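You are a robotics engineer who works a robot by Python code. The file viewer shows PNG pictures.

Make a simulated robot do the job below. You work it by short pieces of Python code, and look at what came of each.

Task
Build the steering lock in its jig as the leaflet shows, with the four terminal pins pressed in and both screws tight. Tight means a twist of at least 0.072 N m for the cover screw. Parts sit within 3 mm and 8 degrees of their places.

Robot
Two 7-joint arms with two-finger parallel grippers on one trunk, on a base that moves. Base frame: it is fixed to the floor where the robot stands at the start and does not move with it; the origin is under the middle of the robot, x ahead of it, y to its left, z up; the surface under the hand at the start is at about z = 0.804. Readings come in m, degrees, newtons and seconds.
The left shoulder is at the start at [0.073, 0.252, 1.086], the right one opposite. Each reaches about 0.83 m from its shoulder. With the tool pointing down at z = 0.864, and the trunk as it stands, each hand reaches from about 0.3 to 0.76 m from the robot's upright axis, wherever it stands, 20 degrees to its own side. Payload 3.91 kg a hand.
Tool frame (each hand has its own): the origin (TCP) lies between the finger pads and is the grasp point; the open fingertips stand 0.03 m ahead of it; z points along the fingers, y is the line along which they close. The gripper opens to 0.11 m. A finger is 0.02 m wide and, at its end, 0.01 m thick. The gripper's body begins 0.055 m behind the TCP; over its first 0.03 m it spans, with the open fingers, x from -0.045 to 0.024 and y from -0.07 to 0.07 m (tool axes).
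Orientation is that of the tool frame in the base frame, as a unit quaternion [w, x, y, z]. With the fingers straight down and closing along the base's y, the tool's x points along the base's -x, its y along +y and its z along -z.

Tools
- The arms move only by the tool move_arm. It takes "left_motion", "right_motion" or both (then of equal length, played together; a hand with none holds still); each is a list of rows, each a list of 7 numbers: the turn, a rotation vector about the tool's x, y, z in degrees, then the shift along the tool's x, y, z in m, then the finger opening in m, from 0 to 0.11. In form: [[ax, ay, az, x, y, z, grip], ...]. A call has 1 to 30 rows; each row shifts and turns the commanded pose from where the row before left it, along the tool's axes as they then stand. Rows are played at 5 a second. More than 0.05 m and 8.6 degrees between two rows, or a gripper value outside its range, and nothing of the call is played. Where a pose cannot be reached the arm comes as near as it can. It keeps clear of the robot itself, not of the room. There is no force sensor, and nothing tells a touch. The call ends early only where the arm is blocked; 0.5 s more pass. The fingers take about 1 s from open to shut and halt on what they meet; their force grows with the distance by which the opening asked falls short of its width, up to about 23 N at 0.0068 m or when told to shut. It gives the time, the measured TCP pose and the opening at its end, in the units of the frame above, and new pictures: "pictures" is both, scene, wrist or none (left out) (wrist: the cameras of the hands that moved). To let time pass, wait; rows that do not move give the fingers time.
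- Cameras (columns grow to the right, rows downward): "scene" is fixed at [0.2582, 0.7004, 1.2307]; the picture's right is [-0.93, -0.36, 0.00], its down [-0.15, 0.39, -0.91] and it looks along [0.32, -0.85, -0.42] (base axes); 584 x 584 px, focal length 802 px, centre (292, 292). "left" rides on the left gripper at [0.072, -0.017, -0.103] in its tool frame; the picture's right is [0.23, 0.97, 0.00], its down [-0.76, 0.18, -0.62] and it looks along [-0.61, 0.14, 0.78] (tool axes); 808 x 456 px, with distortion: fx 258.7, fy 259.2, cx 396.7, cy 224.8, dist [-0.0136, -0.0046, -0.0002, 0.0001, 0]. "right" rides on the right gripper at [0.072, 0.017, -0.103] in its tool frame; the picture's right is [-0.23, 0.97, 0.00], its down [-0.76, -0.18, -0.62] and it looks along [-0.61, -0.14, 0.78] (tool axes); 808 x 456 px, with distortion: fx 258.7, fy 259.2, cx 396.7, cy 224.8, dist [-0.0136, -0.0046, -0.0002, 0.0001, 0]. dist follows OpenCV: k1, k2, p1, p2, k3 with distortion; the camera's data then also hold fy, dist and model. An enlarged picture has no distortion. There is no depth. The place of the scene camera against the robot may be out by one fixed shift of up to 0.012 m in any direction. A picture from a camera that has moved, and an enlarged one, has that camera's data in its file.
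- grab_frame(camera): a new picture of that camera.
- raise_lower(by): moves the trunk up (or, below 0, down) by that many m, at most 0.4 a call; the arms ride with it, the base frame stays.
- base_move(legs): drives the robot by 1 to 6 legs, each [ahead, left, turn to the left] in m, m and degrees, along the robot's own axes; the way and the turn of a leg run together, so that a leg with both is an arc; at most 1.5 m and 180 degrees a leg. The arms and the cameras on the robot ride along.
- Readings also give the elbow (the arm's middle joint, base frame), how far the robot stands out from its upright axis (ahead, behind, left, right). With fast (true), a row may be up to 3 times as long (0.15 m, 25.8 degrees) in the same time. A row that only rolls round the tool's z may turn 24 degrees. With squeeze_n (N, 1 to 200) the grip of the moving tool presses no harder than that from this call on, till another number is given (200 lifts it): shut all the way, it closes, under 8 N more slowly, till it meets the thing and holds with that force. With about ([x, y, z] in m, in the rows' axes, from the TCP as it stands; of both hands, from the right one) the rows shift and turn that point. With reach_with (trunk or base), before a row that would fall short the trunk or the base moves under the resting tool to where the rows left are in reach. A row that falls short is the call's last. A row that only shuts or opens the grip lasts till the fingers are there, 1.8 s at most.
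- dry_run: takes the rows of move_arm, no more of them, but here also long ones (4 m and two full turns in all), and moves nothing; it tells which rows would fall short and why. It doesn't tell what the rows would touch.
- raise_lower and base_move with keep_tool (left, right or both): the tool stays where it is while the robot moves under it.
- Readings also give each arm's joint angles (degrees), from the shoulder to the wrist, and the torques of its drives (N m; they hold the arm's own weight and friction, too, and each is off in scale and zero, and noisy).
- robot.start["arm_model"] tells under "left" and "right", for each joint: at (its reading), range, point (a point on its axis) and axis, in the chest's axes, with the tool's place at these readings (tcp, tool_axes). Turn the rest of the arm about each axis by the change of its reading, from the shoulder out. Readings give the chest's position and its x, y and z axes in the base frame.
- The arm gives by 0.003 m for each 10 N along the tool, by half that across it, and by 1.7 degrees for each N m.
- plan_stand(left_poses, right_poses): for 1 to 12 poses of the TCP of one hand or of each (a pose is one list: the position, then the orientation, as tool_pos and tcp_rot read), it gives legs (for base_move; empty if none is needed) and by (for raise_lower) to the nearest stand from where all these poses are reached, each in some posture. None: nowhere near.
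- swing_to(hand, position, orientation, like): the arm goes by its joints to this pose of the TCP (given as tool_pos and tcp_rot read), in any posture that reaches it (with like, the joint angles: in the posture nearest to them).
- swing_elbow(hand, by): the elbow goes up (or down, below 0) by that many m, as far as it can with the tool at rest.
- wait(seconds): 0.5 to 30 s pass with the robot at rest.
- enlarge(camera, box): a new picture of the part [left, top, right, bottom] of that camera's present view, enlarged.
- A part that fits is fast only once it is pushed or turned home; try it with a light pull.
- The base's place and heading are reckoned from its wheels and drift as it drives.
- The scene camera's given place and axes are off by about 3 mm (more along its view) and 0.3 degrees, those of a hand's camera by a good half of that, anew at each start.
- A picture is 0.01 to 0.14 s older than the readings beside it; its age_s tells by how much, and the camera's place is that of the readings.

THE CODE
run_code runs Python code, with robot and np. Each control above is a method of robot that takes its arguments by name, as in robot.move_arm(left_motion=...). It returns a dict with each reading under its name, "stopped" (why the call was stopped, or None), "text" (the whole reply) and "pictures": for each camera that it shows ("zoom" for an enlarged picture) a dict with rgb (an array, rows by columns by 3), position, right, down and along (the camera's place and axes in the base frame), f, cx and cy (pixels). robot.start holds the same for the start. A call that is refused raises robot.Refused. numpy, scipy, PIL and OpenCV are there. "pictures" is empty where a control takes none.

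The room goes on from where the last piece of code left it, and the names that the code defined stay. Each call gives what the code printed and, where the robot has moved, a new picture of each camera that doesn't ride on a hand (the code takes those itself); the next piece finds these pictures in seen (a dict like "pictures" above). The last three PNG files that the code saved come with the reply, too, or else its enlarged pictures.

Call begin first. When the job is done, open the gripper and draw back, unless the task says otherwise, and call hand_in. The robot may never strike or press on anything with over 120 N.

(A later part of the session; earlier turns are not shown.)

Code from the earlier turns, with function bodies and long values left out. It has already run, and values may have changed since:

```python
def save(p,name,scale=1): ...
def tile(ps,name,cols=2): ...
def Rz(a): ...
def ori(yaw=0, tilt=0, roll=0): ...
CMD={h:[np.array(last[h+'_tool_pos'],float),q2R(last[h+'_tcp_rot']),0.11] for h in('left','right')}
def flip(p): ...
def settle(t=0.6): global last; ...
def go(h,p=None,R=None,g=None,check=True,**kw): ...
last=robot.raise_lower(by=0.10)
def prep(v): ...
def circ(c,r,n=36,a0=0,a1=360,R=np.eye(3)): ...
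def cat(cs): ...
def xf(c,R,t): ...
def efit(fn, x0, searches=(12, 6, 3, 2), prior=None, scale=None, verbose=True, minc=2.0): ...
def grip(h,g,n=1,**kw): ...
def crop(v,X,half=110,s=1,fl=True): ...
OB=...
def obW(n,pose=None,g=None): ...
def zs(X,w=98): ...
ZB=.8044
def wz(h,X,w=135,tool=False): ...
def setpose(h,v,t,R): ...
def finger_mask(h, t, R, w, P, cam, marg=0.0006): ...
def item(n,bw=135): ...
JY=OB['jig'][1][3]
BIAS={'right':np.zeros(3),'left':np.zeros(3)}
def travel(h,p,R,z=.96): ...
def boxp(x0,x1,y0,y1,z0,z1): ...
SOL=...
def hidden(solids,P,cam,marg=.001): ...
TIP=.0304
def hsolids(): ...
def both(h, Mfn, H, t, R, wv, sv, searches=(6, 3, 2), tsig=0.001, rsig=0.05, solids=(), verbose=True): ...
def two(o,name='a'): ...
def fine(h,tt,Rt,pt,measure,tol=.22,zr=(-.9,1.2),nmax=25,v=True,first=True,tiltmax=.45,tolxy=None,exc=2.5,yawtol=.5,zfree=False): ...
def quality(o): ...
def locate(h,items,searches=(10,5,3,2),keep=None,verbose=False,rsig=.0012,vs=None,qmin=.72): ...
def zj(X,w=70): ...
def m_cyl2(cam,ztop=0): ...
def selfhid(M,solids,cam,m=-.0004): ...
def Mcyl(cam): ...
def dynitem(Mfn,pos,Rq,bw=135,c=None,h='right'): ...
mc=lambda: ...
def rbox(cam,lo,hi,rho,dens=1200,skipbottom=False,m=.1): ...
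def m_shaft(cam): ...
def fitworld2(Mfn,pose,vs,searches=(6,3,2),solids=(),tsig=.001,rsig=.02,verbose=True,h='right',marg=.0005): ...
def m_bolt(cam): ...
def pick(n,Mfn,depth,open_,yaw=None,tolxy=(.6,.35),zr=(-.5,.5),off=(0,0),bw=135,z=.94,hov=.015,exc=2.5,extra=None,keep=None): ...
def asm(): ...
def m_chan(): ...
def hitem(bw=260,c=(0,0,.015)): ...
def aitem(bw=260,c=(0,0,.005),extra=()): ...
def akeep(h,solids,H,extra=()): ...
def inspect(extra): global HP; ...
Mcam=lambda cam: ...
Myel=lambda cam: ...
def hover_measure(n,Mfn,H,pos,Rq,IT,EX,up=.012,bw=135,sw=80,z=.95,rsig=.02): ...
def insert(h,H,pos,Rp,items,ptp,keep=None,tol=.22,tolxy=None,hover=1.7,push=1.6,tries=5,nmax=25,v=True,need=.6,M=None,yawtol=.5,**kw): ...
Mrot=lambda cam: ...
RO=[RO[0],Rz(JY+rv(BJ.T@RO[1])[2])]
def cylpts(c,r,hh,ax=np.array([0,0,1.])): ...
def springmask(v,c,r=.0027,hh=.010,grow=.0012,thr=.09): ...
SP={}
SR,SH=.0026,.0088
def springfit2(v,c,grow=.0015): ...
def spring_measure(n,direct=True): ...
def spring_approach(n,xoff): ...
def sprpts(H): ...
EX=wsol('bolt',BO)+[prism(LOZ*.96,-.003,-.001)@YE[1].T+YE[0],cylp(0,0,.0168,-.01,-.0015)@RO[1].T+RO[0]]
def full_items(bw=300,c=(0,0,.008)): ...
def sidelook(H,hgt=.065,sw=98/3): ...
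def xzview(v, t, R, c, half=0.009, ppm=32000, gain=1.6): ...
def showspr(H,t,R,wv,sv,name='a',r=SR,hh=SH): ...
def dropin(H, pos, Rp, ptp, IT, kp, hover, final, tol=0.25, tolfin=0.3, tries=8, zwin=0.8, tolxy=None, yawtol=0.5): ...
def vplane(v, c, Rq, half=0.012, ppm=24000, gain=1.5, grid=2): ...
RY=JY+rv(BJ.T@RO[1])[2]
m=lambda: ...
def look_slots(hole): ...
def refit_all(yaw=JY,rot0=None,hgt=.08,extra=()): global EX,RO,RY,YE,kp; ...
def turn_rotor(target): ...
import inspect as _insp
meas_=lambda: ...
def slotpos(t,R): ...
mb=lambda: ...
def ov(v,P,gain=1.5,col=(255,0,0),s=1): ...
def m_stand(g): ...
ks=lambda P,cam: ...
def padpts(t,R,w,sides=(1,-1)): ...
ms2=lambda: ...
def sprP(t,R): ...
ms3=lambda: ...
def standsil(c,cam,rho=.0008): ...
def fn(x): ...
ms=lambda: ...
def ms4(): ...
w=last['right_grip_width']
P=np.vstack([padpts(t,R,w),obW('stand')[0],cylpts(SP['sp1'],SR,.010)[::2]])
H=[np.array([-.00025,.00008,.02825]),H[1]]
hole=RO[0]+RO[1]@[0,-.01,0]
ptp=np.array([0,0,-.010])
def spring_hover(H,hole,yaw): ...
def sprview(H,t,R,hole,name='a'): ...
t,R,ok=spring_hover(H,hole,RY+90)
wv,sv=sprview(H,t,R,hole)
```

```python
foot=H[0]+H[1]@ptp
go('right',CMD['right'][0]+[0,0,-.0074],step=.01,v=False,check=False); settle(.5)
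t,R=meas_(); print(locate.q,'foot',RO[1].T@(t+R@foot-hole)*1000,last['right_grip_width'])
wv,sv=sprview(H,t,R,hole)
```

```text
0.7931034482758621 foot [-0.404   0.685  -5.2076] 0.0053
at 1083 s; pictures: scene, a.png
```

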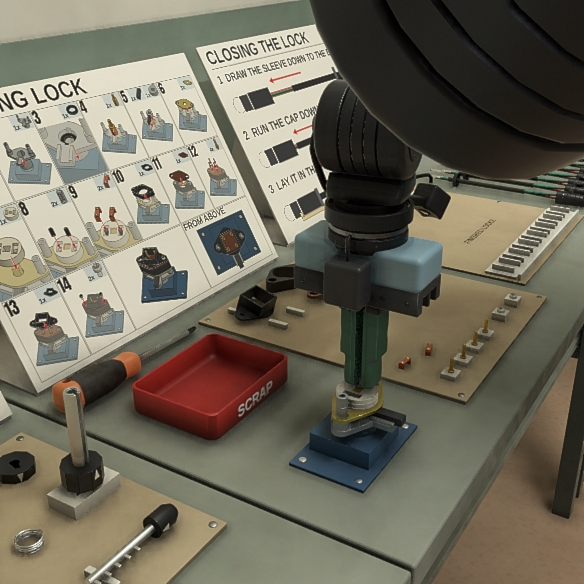

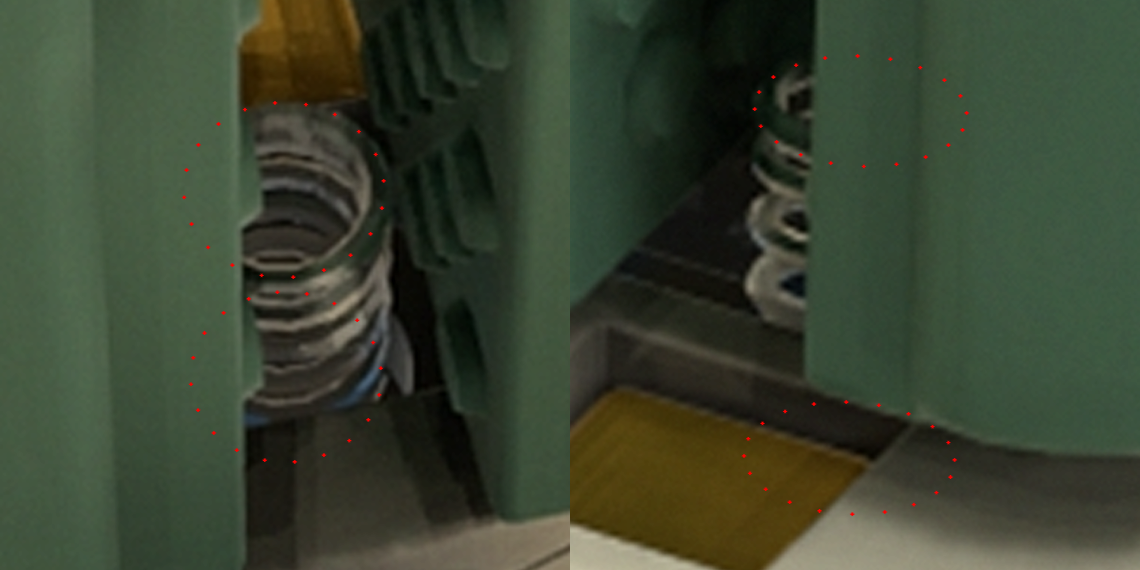

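```python
e=RO[1].T@(t+R@foot-hole)
go('right',CMD['right'][0]+RO[1]@[-e[0]*.8,-e[1]*.8,-.0017],step=.01,v=False,check=False); settle(.5)
t,R=meas_(); print(locate.q,'foot',RO[1].T@(t+R@foot-hole)*1000,last['right_grip_width'])
wv,sv=sprview(H,t,R,hole)
```

```text
0.8214285714285714 foot [-1.2824  0.0911 -7.195 ] 0.0053
at 1084 s; pictures: scene, a.png
```

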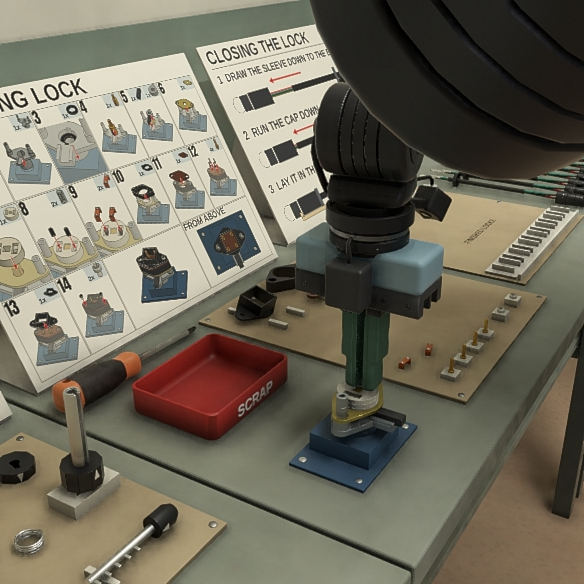

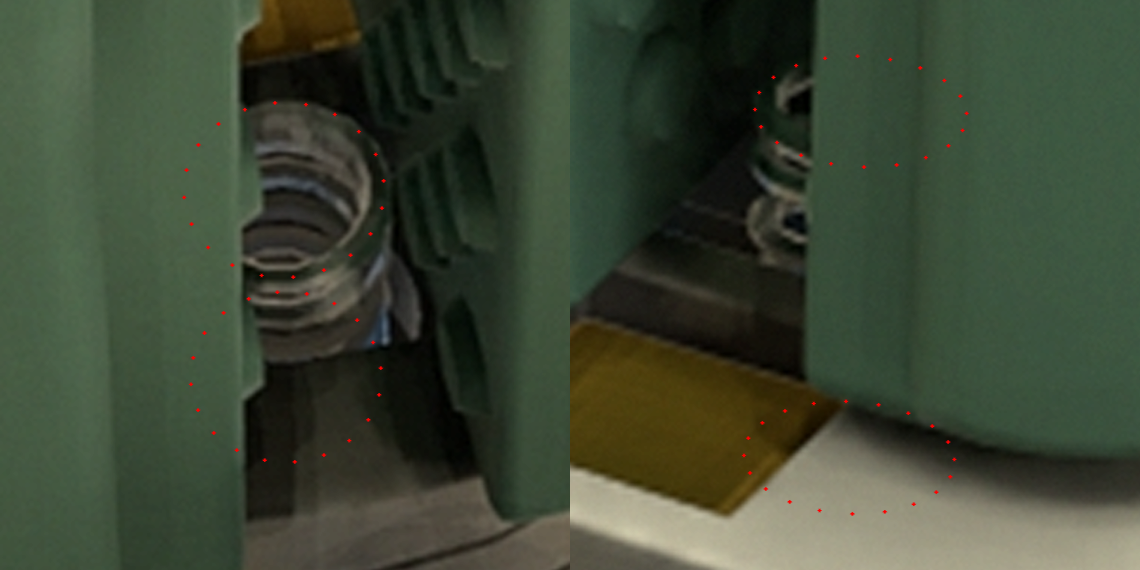

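```python
grip('right',.0082); settle(1.); grip('right',.016); settle(.5)
go('right',CMD['right'][0]+[0,0,.03],step=.006,v=False)
o=refit_all(rot0=0)
hole=RO[0]+RO[1]@[0,-.01,0]
tile([flip(o[0][0]),o[1][0]],'a')
```

```text
grip 0.0101
grip 0.0157
grip 0.0803
fit n 169 med 0.23 inl 0.96
pose rel jig [-0.33  0.41 16.92] rot [ 0.23 -0.09  0.2 ] sd [0.02 0.02 0.02 0.03 0.05 0.03]
q 0.96 pose rel housing [-0.49  0.   11.17] rot [-0.06 -0.38 -0.14] sd [0.01 0.02 0.03 0.05 0.08 0.03]
q 0.96 pose rel housing [-0.12  0.29 21.09] rot [ 0.02 -0.05 -1.01] sd [0.01 0.01 0.01 0.05 0.05 0.04]
rotor yaw rel jig -0.8108778082211412
at 1093 s; pictures: scene, a.png
```

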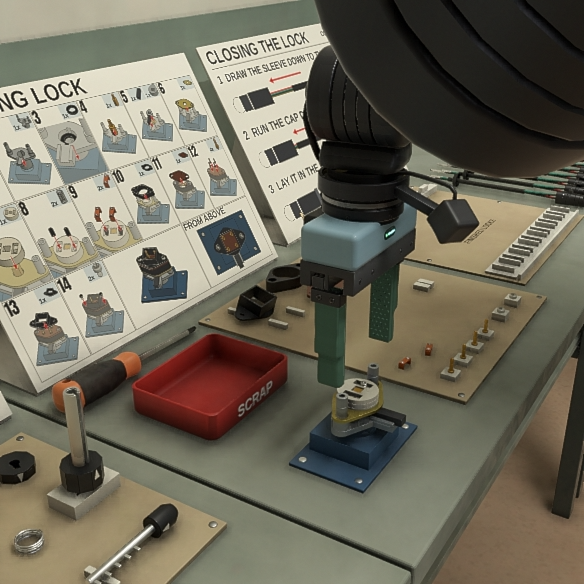

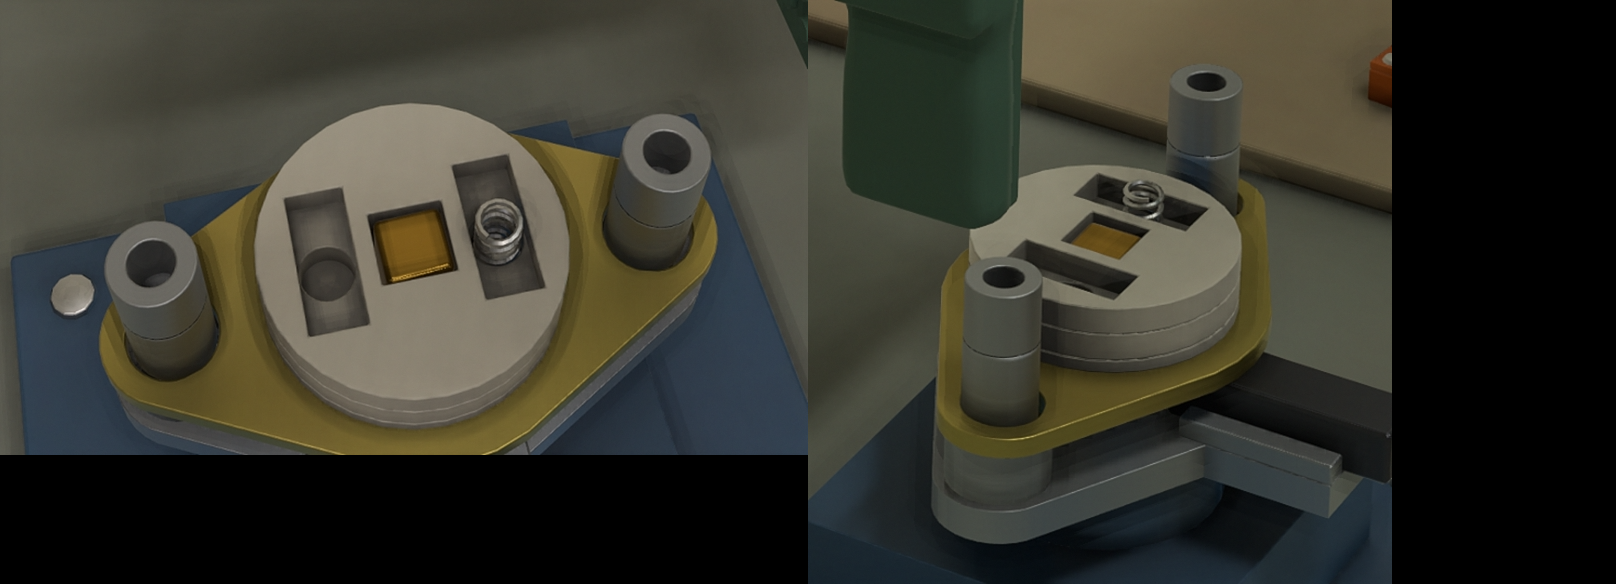

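```python
Rp=ori(JY+90); top2=np.r_[SP['sp2'][:2],ZB+.010]; tt=top2+[0,0,TIP-.0027]
travel('right',tt+[0,0,.025],Rp,z=.94); grip('right',.016,squeeze_n=12); settle(.5)
m=spring_measure('sp2'); t,R=m(); BIAS['right']=t-CMD['right'][0]
t,R,ok=fine('right',tt+[0,0,.012],Rp,(0,0,.03),m,tol=.8,zr=(-2,2)); print(spring_measure.d*1000,spring_measure.q,locate.q,locate.sd*1000)
sv=zs(top2+[0,0,.004],40); w=last['right_grip_width']; wv=setpose('right',wz('right',top2),t,R)
P=np.vstack([padpts(t,R,w),cylpts(top2,SR,.010)[::2]])
tile([ov(sv,P,s=1.5),ov(wv,P)[::-1,::-1]],'a')
```

```text
grip 0.0161
Traceback (most recent call last):
  File "code133", line 3, in <module>
    m=spring_measure('sp2'); t,R=m(); BIAS['right']=t-CMD['right'][0]
                                 ~^^
  File "code81", line 11, in m
    t,R=locate('right',[item('brown',200)]); o=locate.o[0]
        ~~~~~~^^^^^^^^^^^^^^^^^^^^^^^^^^^^^
  File "code59", line 22, in locate
    v0,P0,T0=fn(np.zeros(6))[0]; sh=bestshift(v0,P0,T0,16); dist=(c0-v0['position'])@v0['along']
             ~~~~~~~~~~~~~~~^^^
IndexError: list index out of range
at 1101 s; pictures: scene, 2683_zoom.png
```

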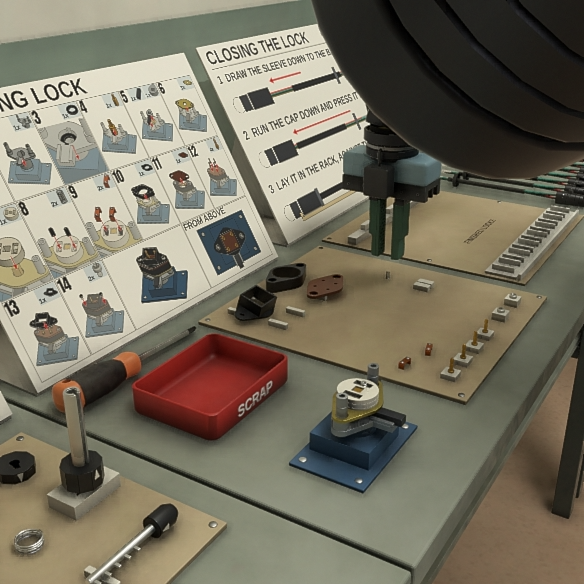

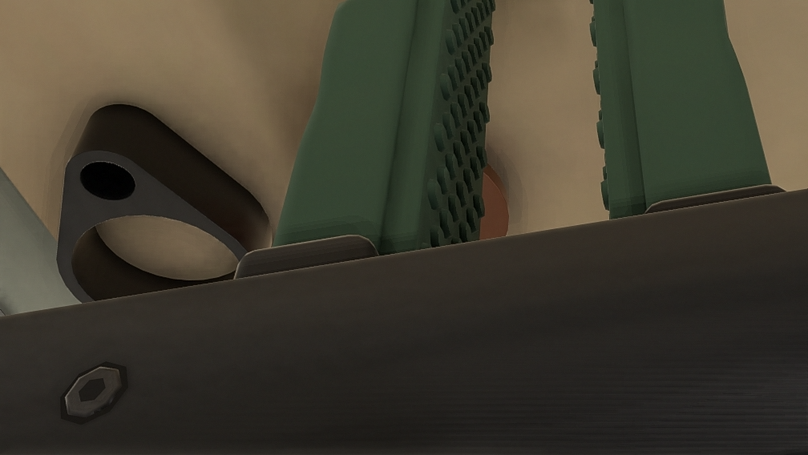

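```python
Rp=ori(JY+180)
go('right',tt+[0,0,.025],Rp,v=False); settle(.5)
m=spring_measure('sp2'); t,R=m(); BIAS['right']=t-CMD['right'][0]; print(BIAS['right']*1000)
t,R,ok=fine('right',tt+[0,0,.012],Rp,(0,0,.03),m,tol=.8,zr=(-2,2)); print(spring_measure.d*1000,spring_measure.q,locate.q,locate.sd*1000)
sv=zs(top2+[0,0,.004],40); w=last['right_grip_width']; wv=setpose('right',wz('right',top2),t,R)
P=np.vstack([padpts(t,R,w),cylpts(top2,SR,.010)[::2]])
tile([ov(sv,P,s=1.5),np.vstack([ov(wv,P)[::-1,::-1],ov(*spring_measure.o[0][:2])[::-1,::-1]])],'a')
```

```text
[ 2.8113  0.3469 -1.8467]
fine True iters 0 e [-0.41  0.11  0.66] rot [0.32 0.3  0.17]
[-0.2339 -0.1406  0.    ] 0.7398080308656674 0.9539473684210527 [0.0079 0.039  0.0553 0.5585 0.6735 0.3866]
at 1105 s; pictures: scene, a.png
```

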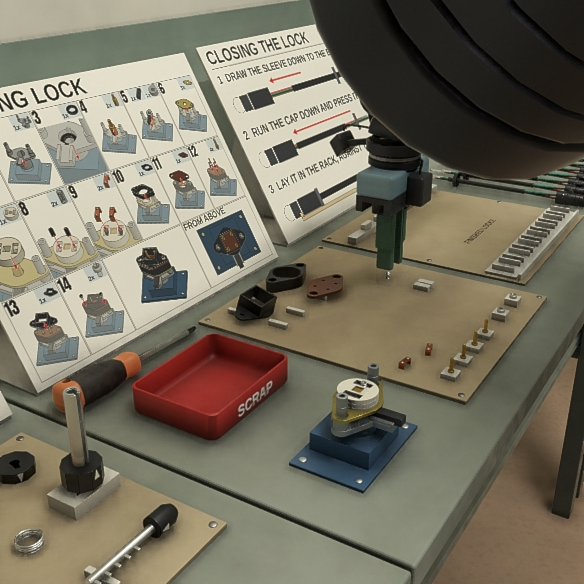

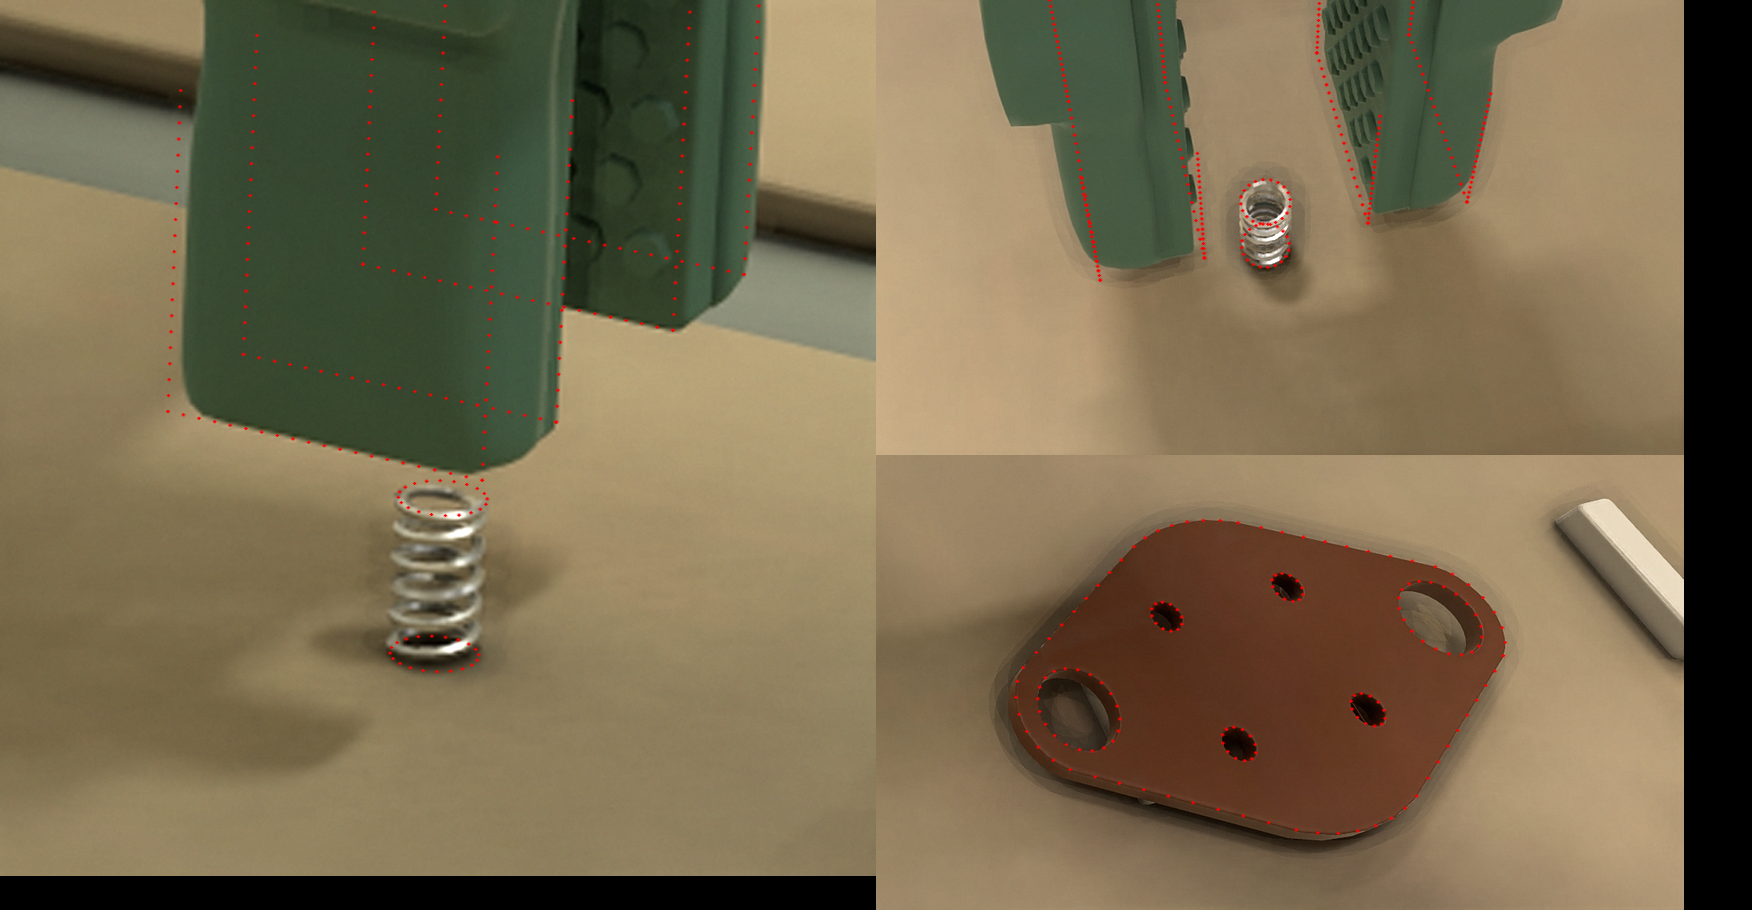

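```python
t,R,ok=fine('right',tt,Rp,(0,0,.03),m,tolxy=(.8,.2),zr=(-.2,.6),nmax=30); print(spring_measure.d*1000,spring_measure.q,locate.q)
assert ok
grip('right',.009,squeeze_n=4); settle(1.)
grip('right',.0037,squeeze_n=4); settle(1.); print(last['right_grip_width'])
H=[R.T@(top2-t),R.T@Rz(JY+90)]; H[0][1]=.00008; print(H[0]*1000)
go('right',CMD['right'][0]+[0,0,.015],step=.004,v=False,check=False); print(last['right_grip_width'])
IT=full_items(300,(0,-.004,.008))
spr1=cylpts(hole+[0,0,.0025],.003,.006); EX=EX[:3]+[spr1]; kp=akeep('right',[],None,EX)
t,R,wv,sv=sidelook(H); print(last['right_grip_width'])
showspr(H,t,R,wv,sv,'a',hh=.010)
```

```text
fine True iters 10 e [ 0.3  -0.05  0.05] rot [0.3  0.22 0.15]
[-0.3226 -0.0928  0.    ] 0.8409757911188933 0.9342105263157895
grip 0.011
grip 0.0041
0.0049
[-0.286   0.08   27.7556]
0.0049
  locate q 0.85 n 267 shift [ 0.7 -0.3  0.4] sd [0.01 0.03 0.08]
0.0049
at 1128 s; pictures: scene, a.png
```

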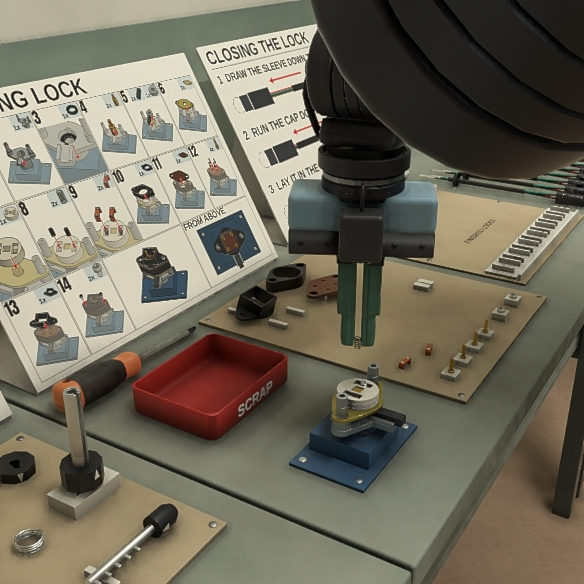

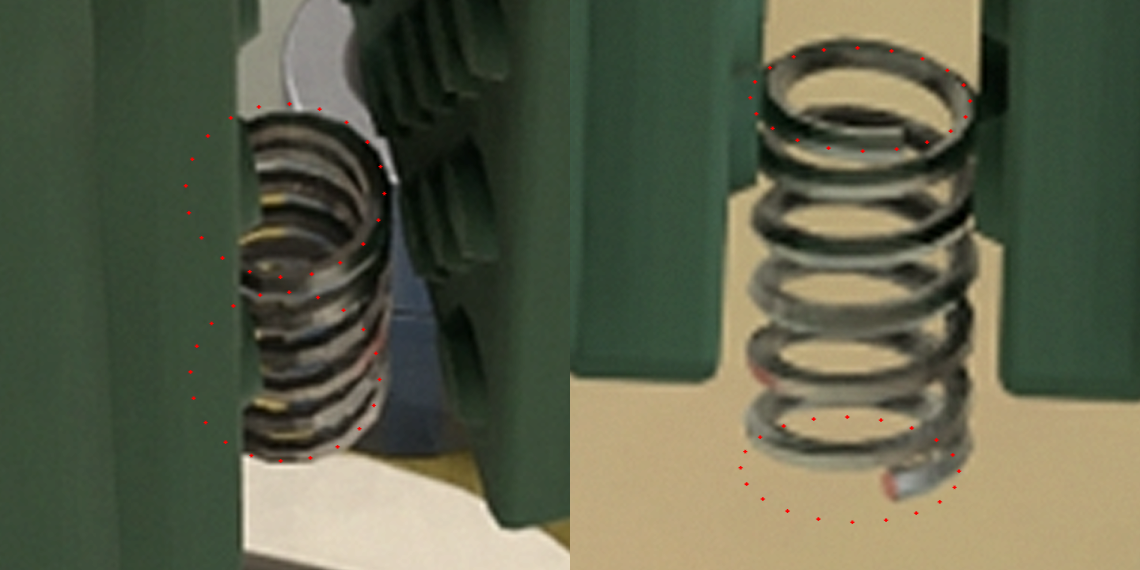

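```python
H[0]=H[0]+[.00022,0,-.0002]
hole2=RO[0]+RO[1]@[0,.01,0]; foot=H[0]+H[1]@ptp; print(foot*1000)
t,R,ok=spring_hover(H,hole2,RY+90); assert ok
e=RO[1].T@(t+R@foot-hole2)
go('right',CMD['right'][0]+[0,0,-e[2]-.0054],step=.01,v=False,check=False); settle(.5)
t,R=meas_(); print(locate.q,'foot',RO[1].T@(t+R@foot-hole2)*1000,last['right_grip_width'])
wv,sv=sprview(H,t,R,hole2)
```

```text
[-0.0042  0.0998 37.5555]
fine True iters 2 e [ 0.12  0.02 -0.37] rot [0.36 0.34 0.25]
0.9148936170212766 foot [0.086  0.0901 1.427 ] 0.0049
0.88 foot [ 0.0135  0.168  -4.3713] 0.0049
at 1134 s; pictures: scene, a.png
```

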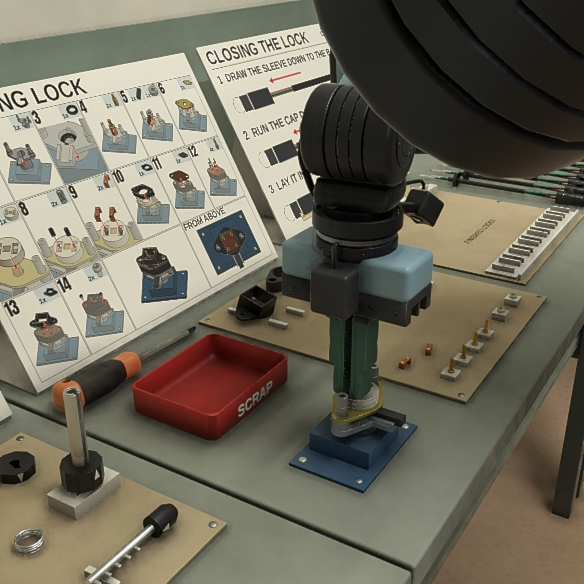

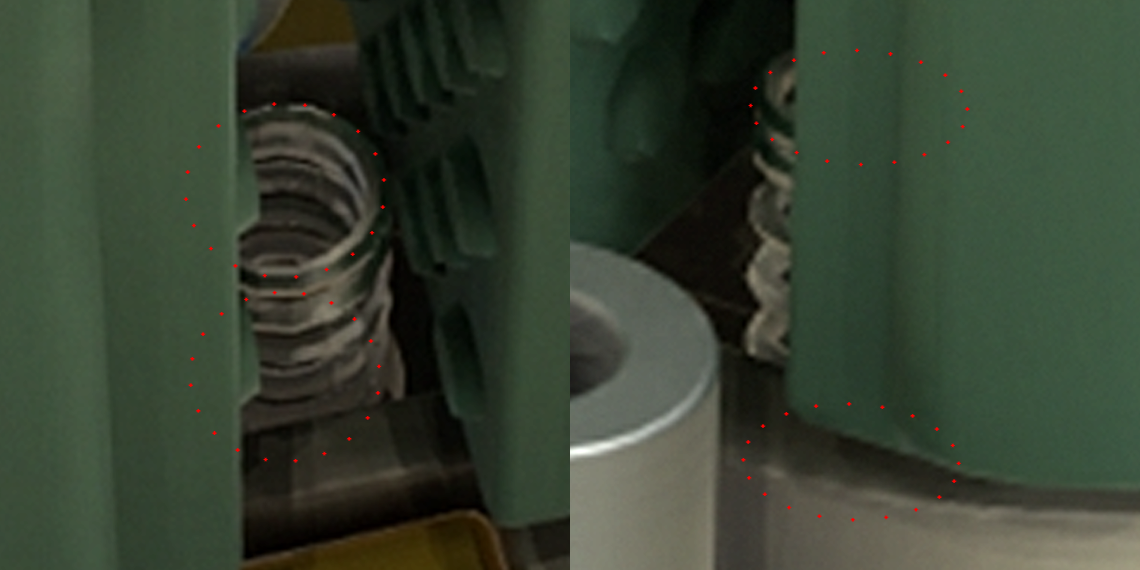

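```python
go('right',CMD['right'][0]+[0,0,-.0019],step=.01,v=False,check=False); settle(.5)
t,R=meas_(); print(locate.q,'foot',RO[1].T@(t+R@foot-hole2)*1000,last['right_grip_width'])
wv,sv=sprview(H,t,R,hole2)
```

```text
0.7102803738317757 foot [-0.7811 -0.4753 -6.1862] 0.0049
at 1135 s; pictures: scene, a.png
```

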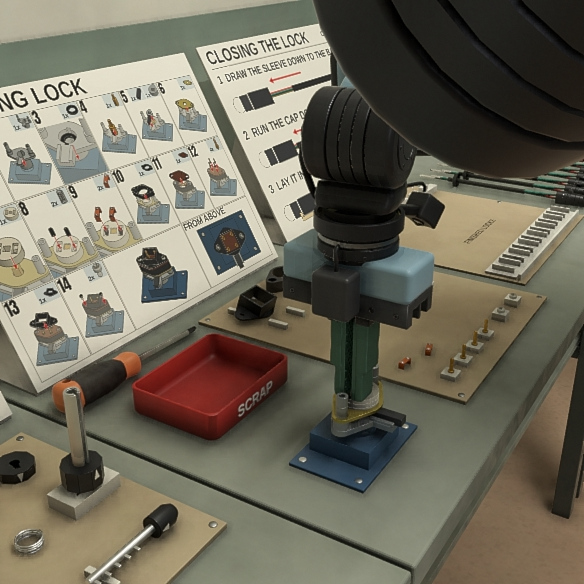

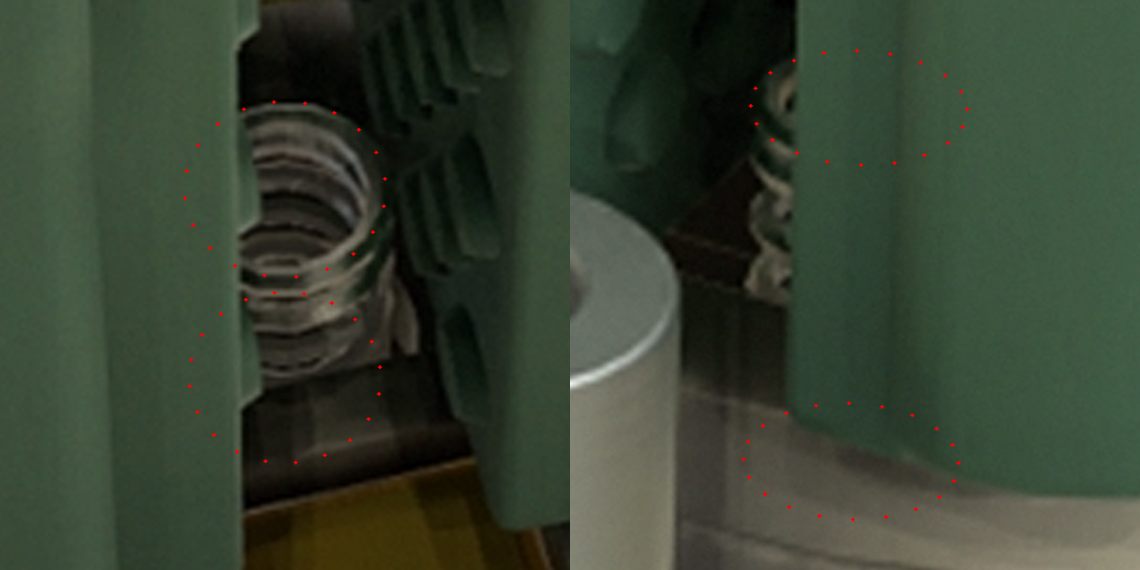

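```python
e=RO[1].T@(t+R@foot-hole2)
go('right',CMD['right'][0]+RO[1]@[-e[0]*.85,-e[1]*.85,-.0007],step=.01,v=False,check=False); settle(.5)
t,R=meas_(); e=RO[1].T@(t+R@foot-hole2)*1000; print(locate.q,'foot',e,last['right_grip_width'])
assert e[2]<-5.8
grip('right',.0082); settle(1.); grip('right',.016); settle(.5)
go('right',CMD['right'][0]+[0,0,.03],step=.006,v=False)
o=refit_all(rot0=0)
tile([flip(o[0][0]),o[1][0]],'a')
```

```text
0.7477477477477478 foot [ 0.6931  0.713  -7.1911] 0.0049
grip 0.009
grip 0.0163
grip 0.0801
fit n 168 med 0.22 inl 0.98
pose rel jig [-0.32  0.37 16.88] rot [ 0.24 -0.07  0.18] sd [0.02 0.02 0.02 0.03 0.05 0.02]
q 0.95 pose rel housing [-0.48  0.01 11.19] rot [-0.07 -0.4  -0.13] sd [0.01 0.02 0.03 0.05 0.08 0.03]
q 0.97 pose rel housing [-0.13  0.31 20.99] rot [-0.   -0.04 -0.32] sd [0.01 0.01 0.01 0.05 0.05 0.04]
rotor yaw rel jig -0.14314361494142425
at 1145 s; pictures: scene, a.png
```

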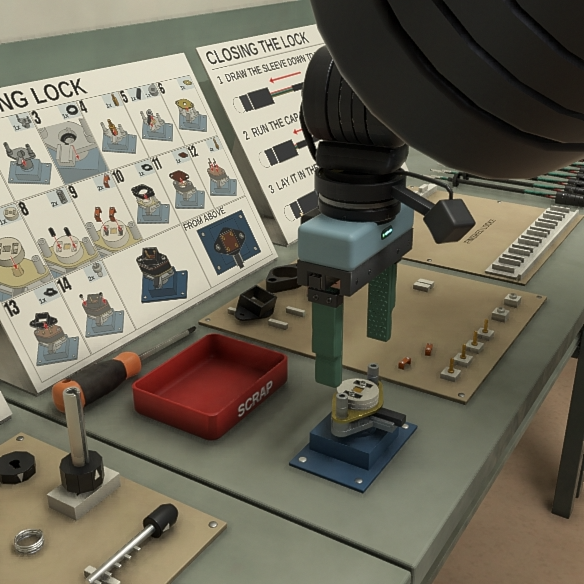

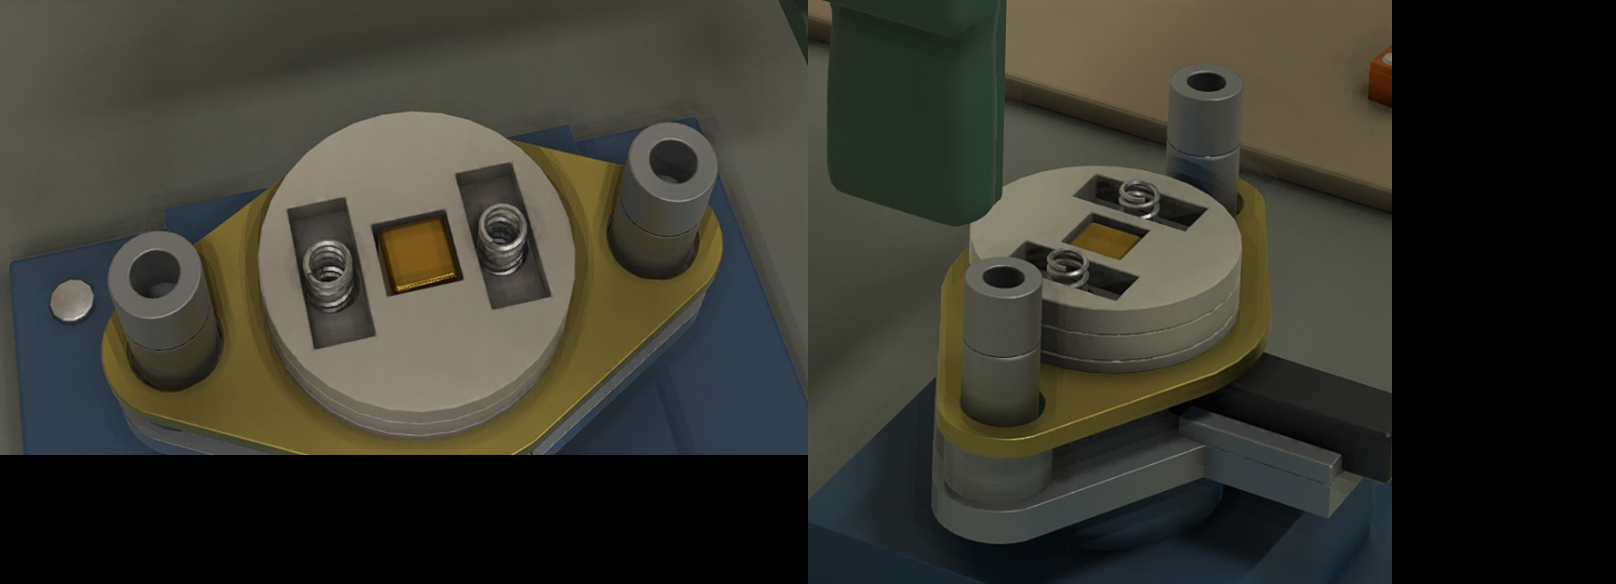

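```python
z1=robot.enlarge(camera='scene',box=[30,150,170,290])['pictures']['zoom']
z2=robot.enlarge(camera='scene',box=[140,130,280,270])['pictures']['zoom']
z3=robot.enlarge(camera='scene',box=[10,255,150,395])['pictures']['zoom']
tile([z1,z2,z3],'a',3)
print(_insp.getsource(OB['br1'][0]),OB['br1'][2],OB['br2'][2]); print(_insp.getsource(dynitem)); print(SOL.keys())
tile([zs(OB['br1'][1][:3]-[0,0,.003],30),zs(OB['br2'][1][:3]-[0,0,.003],30)],'b')
```

```text
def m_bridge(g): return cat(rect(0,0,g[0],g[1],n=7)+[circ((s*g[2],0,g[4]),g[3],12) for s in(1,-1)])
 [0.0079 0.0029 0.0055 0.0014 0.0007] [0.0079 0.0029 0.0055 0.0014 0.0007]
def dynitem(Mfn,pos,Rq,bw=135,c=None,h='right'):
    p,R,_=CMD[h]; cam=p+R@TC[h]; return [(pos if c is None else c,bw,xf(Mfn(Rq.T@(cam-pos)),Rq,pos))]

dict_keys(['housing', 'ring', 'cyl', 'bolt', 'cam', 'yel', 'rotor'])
at 1145 s; pictures: a.png, b.png
```

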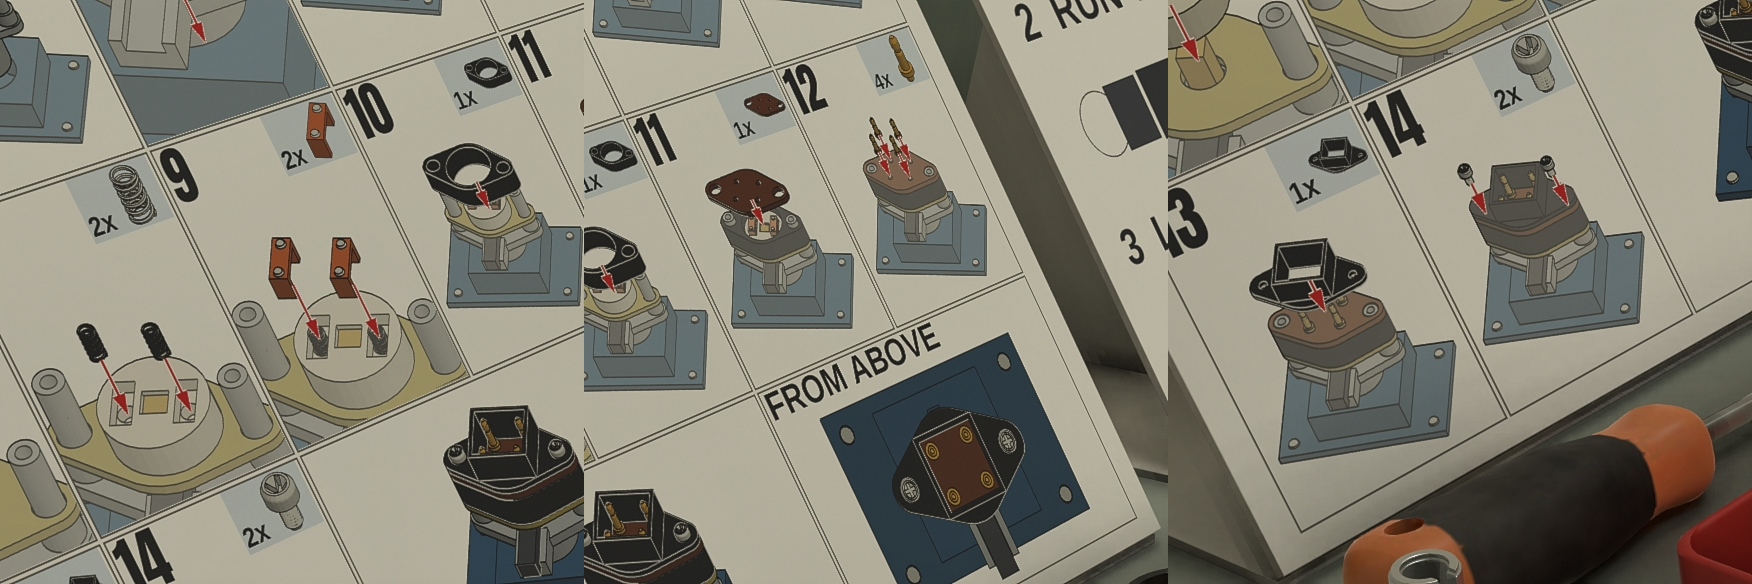

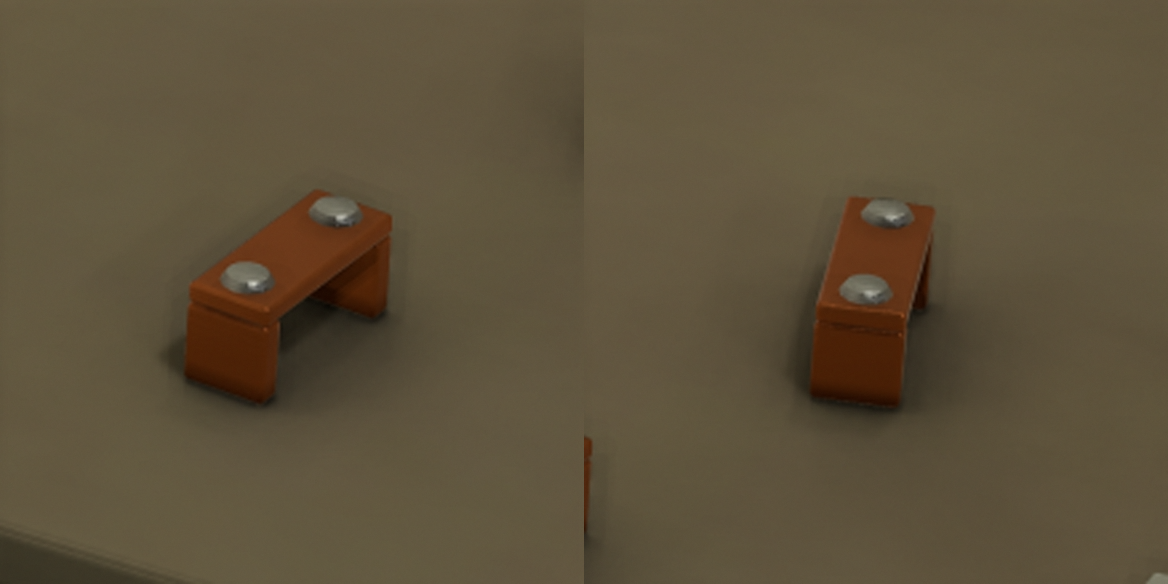

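```python
n='br1'; p=OB[n][1]; Rp=ori(p[3]-90); tt=p[:3]+[0,0,TIP-.0026]
travel('right',tt+[0,0,.027],Rp,z=.94); grip('right',.028,squeeze_n=12); settle(.5)
mbr=lambda:locate('right',[item(n,135),item('pin1',135),item('pin2',135)],rsig=.002)
t,R=mbr(); BIAS['right']=t-CMD['right'][0]; print(locate.q,locate.sd*1000,BIAS['right']*1000)
t,R,ok=fine('right',tt+[0,0,.015],Rp,(0,0,.03),mbr,tol=.8,zr=(-2,2)); print(locate.q)
sv=zs(p[:3]+[0,0,.005],40); w=last['right_grip_width']
P=np.vstack([padpts(t,R,w),obW(n)[0]])
tile([ov(sv,P,s=1.5),np.vstack([ov(*locate.o[0][:2])[::-1,::-1],ov(*locate.o[1][:2])[::-1,::-1]])],'a')
```

```text
grip 0.0303
0.9224137931034483 [0.0089 0.0158 0.0465 1.909  1.7576 0.3424] [ 4.7941  0.3004 -1.1195]
fine True iters 1 e [-0.32  0.47 -0.45] rot [-0.01  0.02 -0.03]
0.9224137931034483
at 1153 s; pictures: scene, a.png
```

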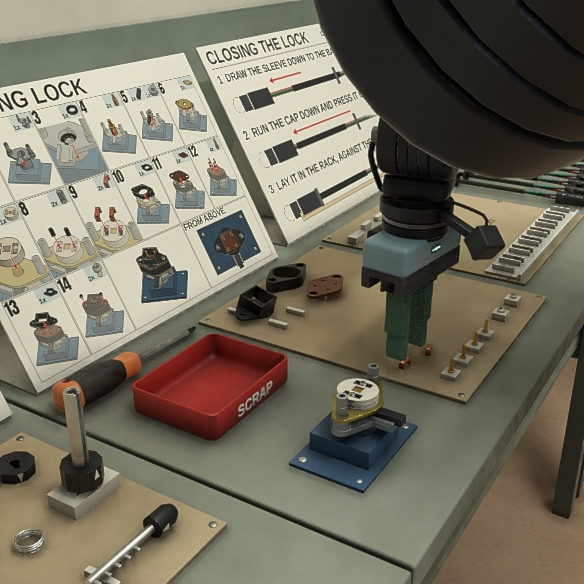

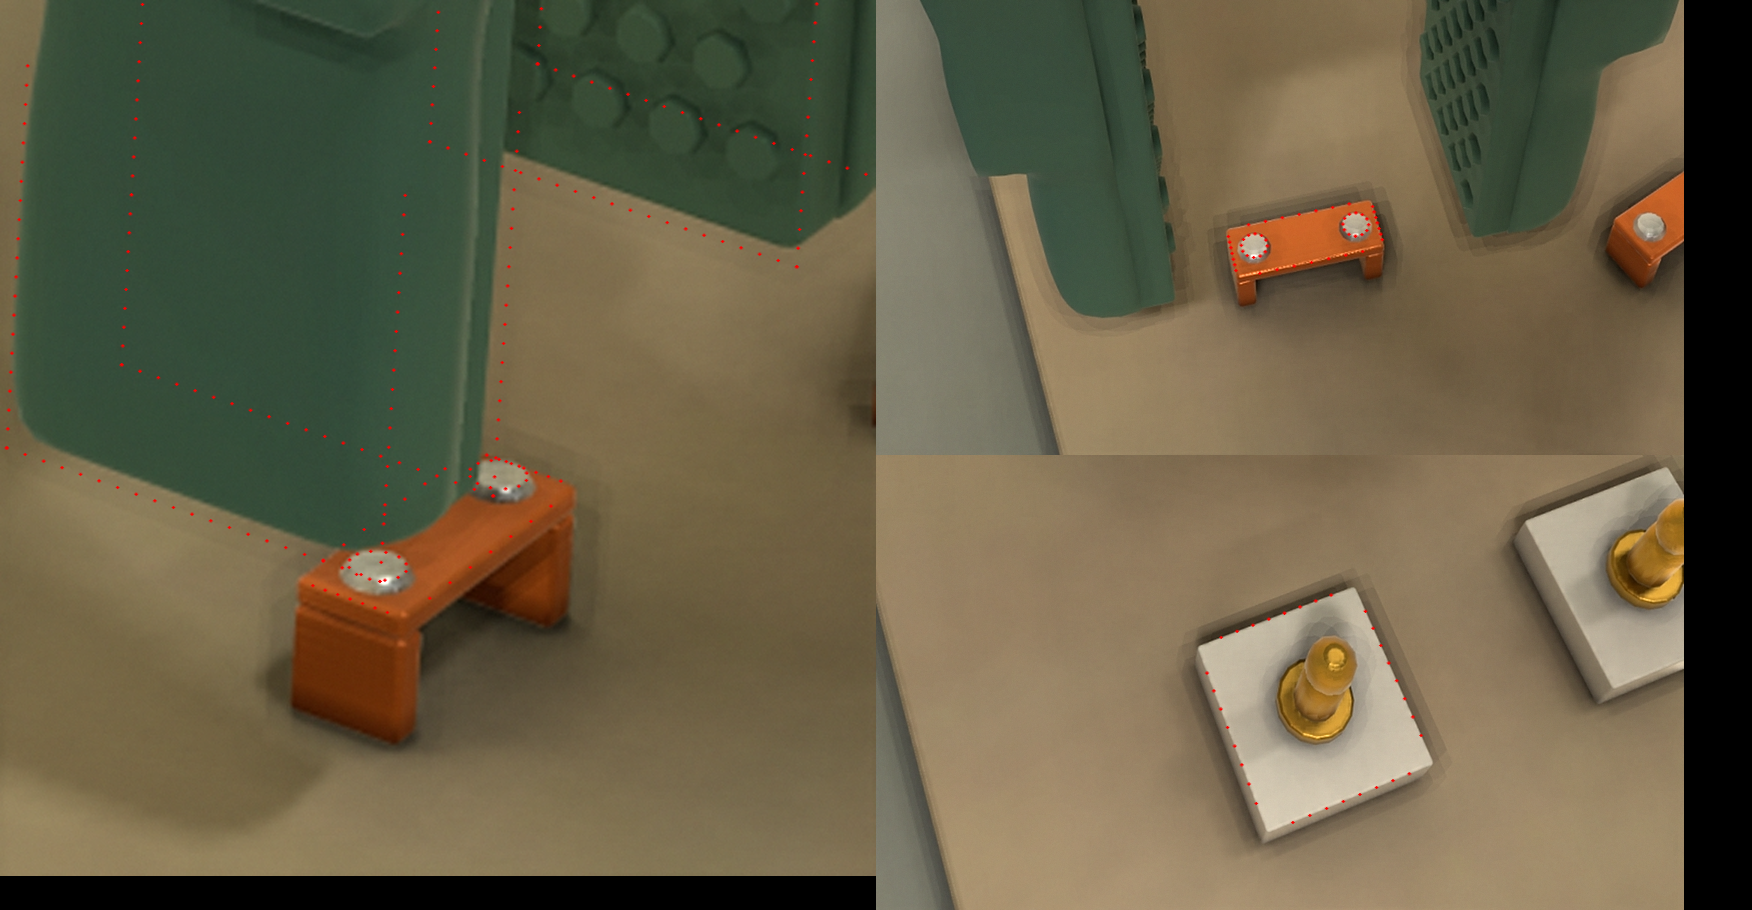

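```python
BG=np.array([.008,.003,.0061,.0072,.0013])
def brsol(g): return [boxp(-g[0],g[0],-g[1],g[1],-g[4],0),boxp(g[2],g[0],-g[1],g[1],-g[3],-g[4]),boxp(-g[0],-g[2],-g[1],g[1],-g[3],-g[4])]
def Mbr_(cam,g,mask=None):
    cs=rbox(cam,[-g[0],-g[1],-g[4]],[g[0],g[1],0],.0003,dens=8)
    for s in(1,-1):
        a,b=sorted((s*g[2],s*g[0])); cs+=rbox(cam,[a,-g[1],-g[3]],[b,g[1],-g[4]+.0003],.0003,dens=5)
    M=cat(cs)
    if mask is None:
        P=M[0]; far=P+(P-cam)/np.linalg.norm(P-cam,axis=1)[:,None]*.03
        mask=~hidden(brsol(g),far,cam,-.0002)
    Mbr_.mask=mask
    return M[0][mask],M[1][mask]
def Mbr(cam): 
    M=Mbr_(cam,BG); r=cat([circ((s*.0055,0,.0007),.0014,10) for s in(1,-1)])
    return cat([M,r]) if cam[2]>1.2*np.hypot(cam[0],cam[1]) else M
wv=locate.o[0][0]; prep(sv); p=OB[n][1].copy(); vs=[wv,sv]; masks=[]; ks_=[]
for v in vs:
    M=Mbr_(Rz(p[3]).T@(v['position']-p[:3]),BG); masks.append(Mbr_.mask); ks_.append(~finger_mask('right',t,R,w,xf(M,Rz(p[3]),p[:3])[0],v['position'],.0012))
def fn(x):
    g=np.r_[x[4:8],BG[4]]; out=[]
    for v,mk,k in zip(vs,masks,ks_):
        P,T=xf(Mbr_(Rz(p[3]).T@(v['position']-p[:3]),g,mk),Rz(p[3]+x[3]*1000),p[:3]+x[:3]); out.append((v,P[k],T[k]))
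    return out
x=efit(fn,np.r_[0,0,0,0,BG[:4]],(5,3,2),scale=.001); print(x*1000,efit.sd*1000)
o=fn(x); tile([crop(ov(o[0][0],o[0][1],s=3),None) if False else ov(o[0][0],o[0][1],s=3)[400:1000,700:1500][::-1,::-1],ov(o[1][0],o[1][1],s=2)[500:1100,300:900]],'a')
```

```text
fit n 129 med 0.23 inl 0.92
[-0.0253  0.0179  0.0696  0.223   7.9644  2.9721  6.018   6.9934] [0.013  0.0119 0.0258 0.1049 0.009  0.0133 0.0214 0.0308]
at 1153 s; pictures: a.png
```

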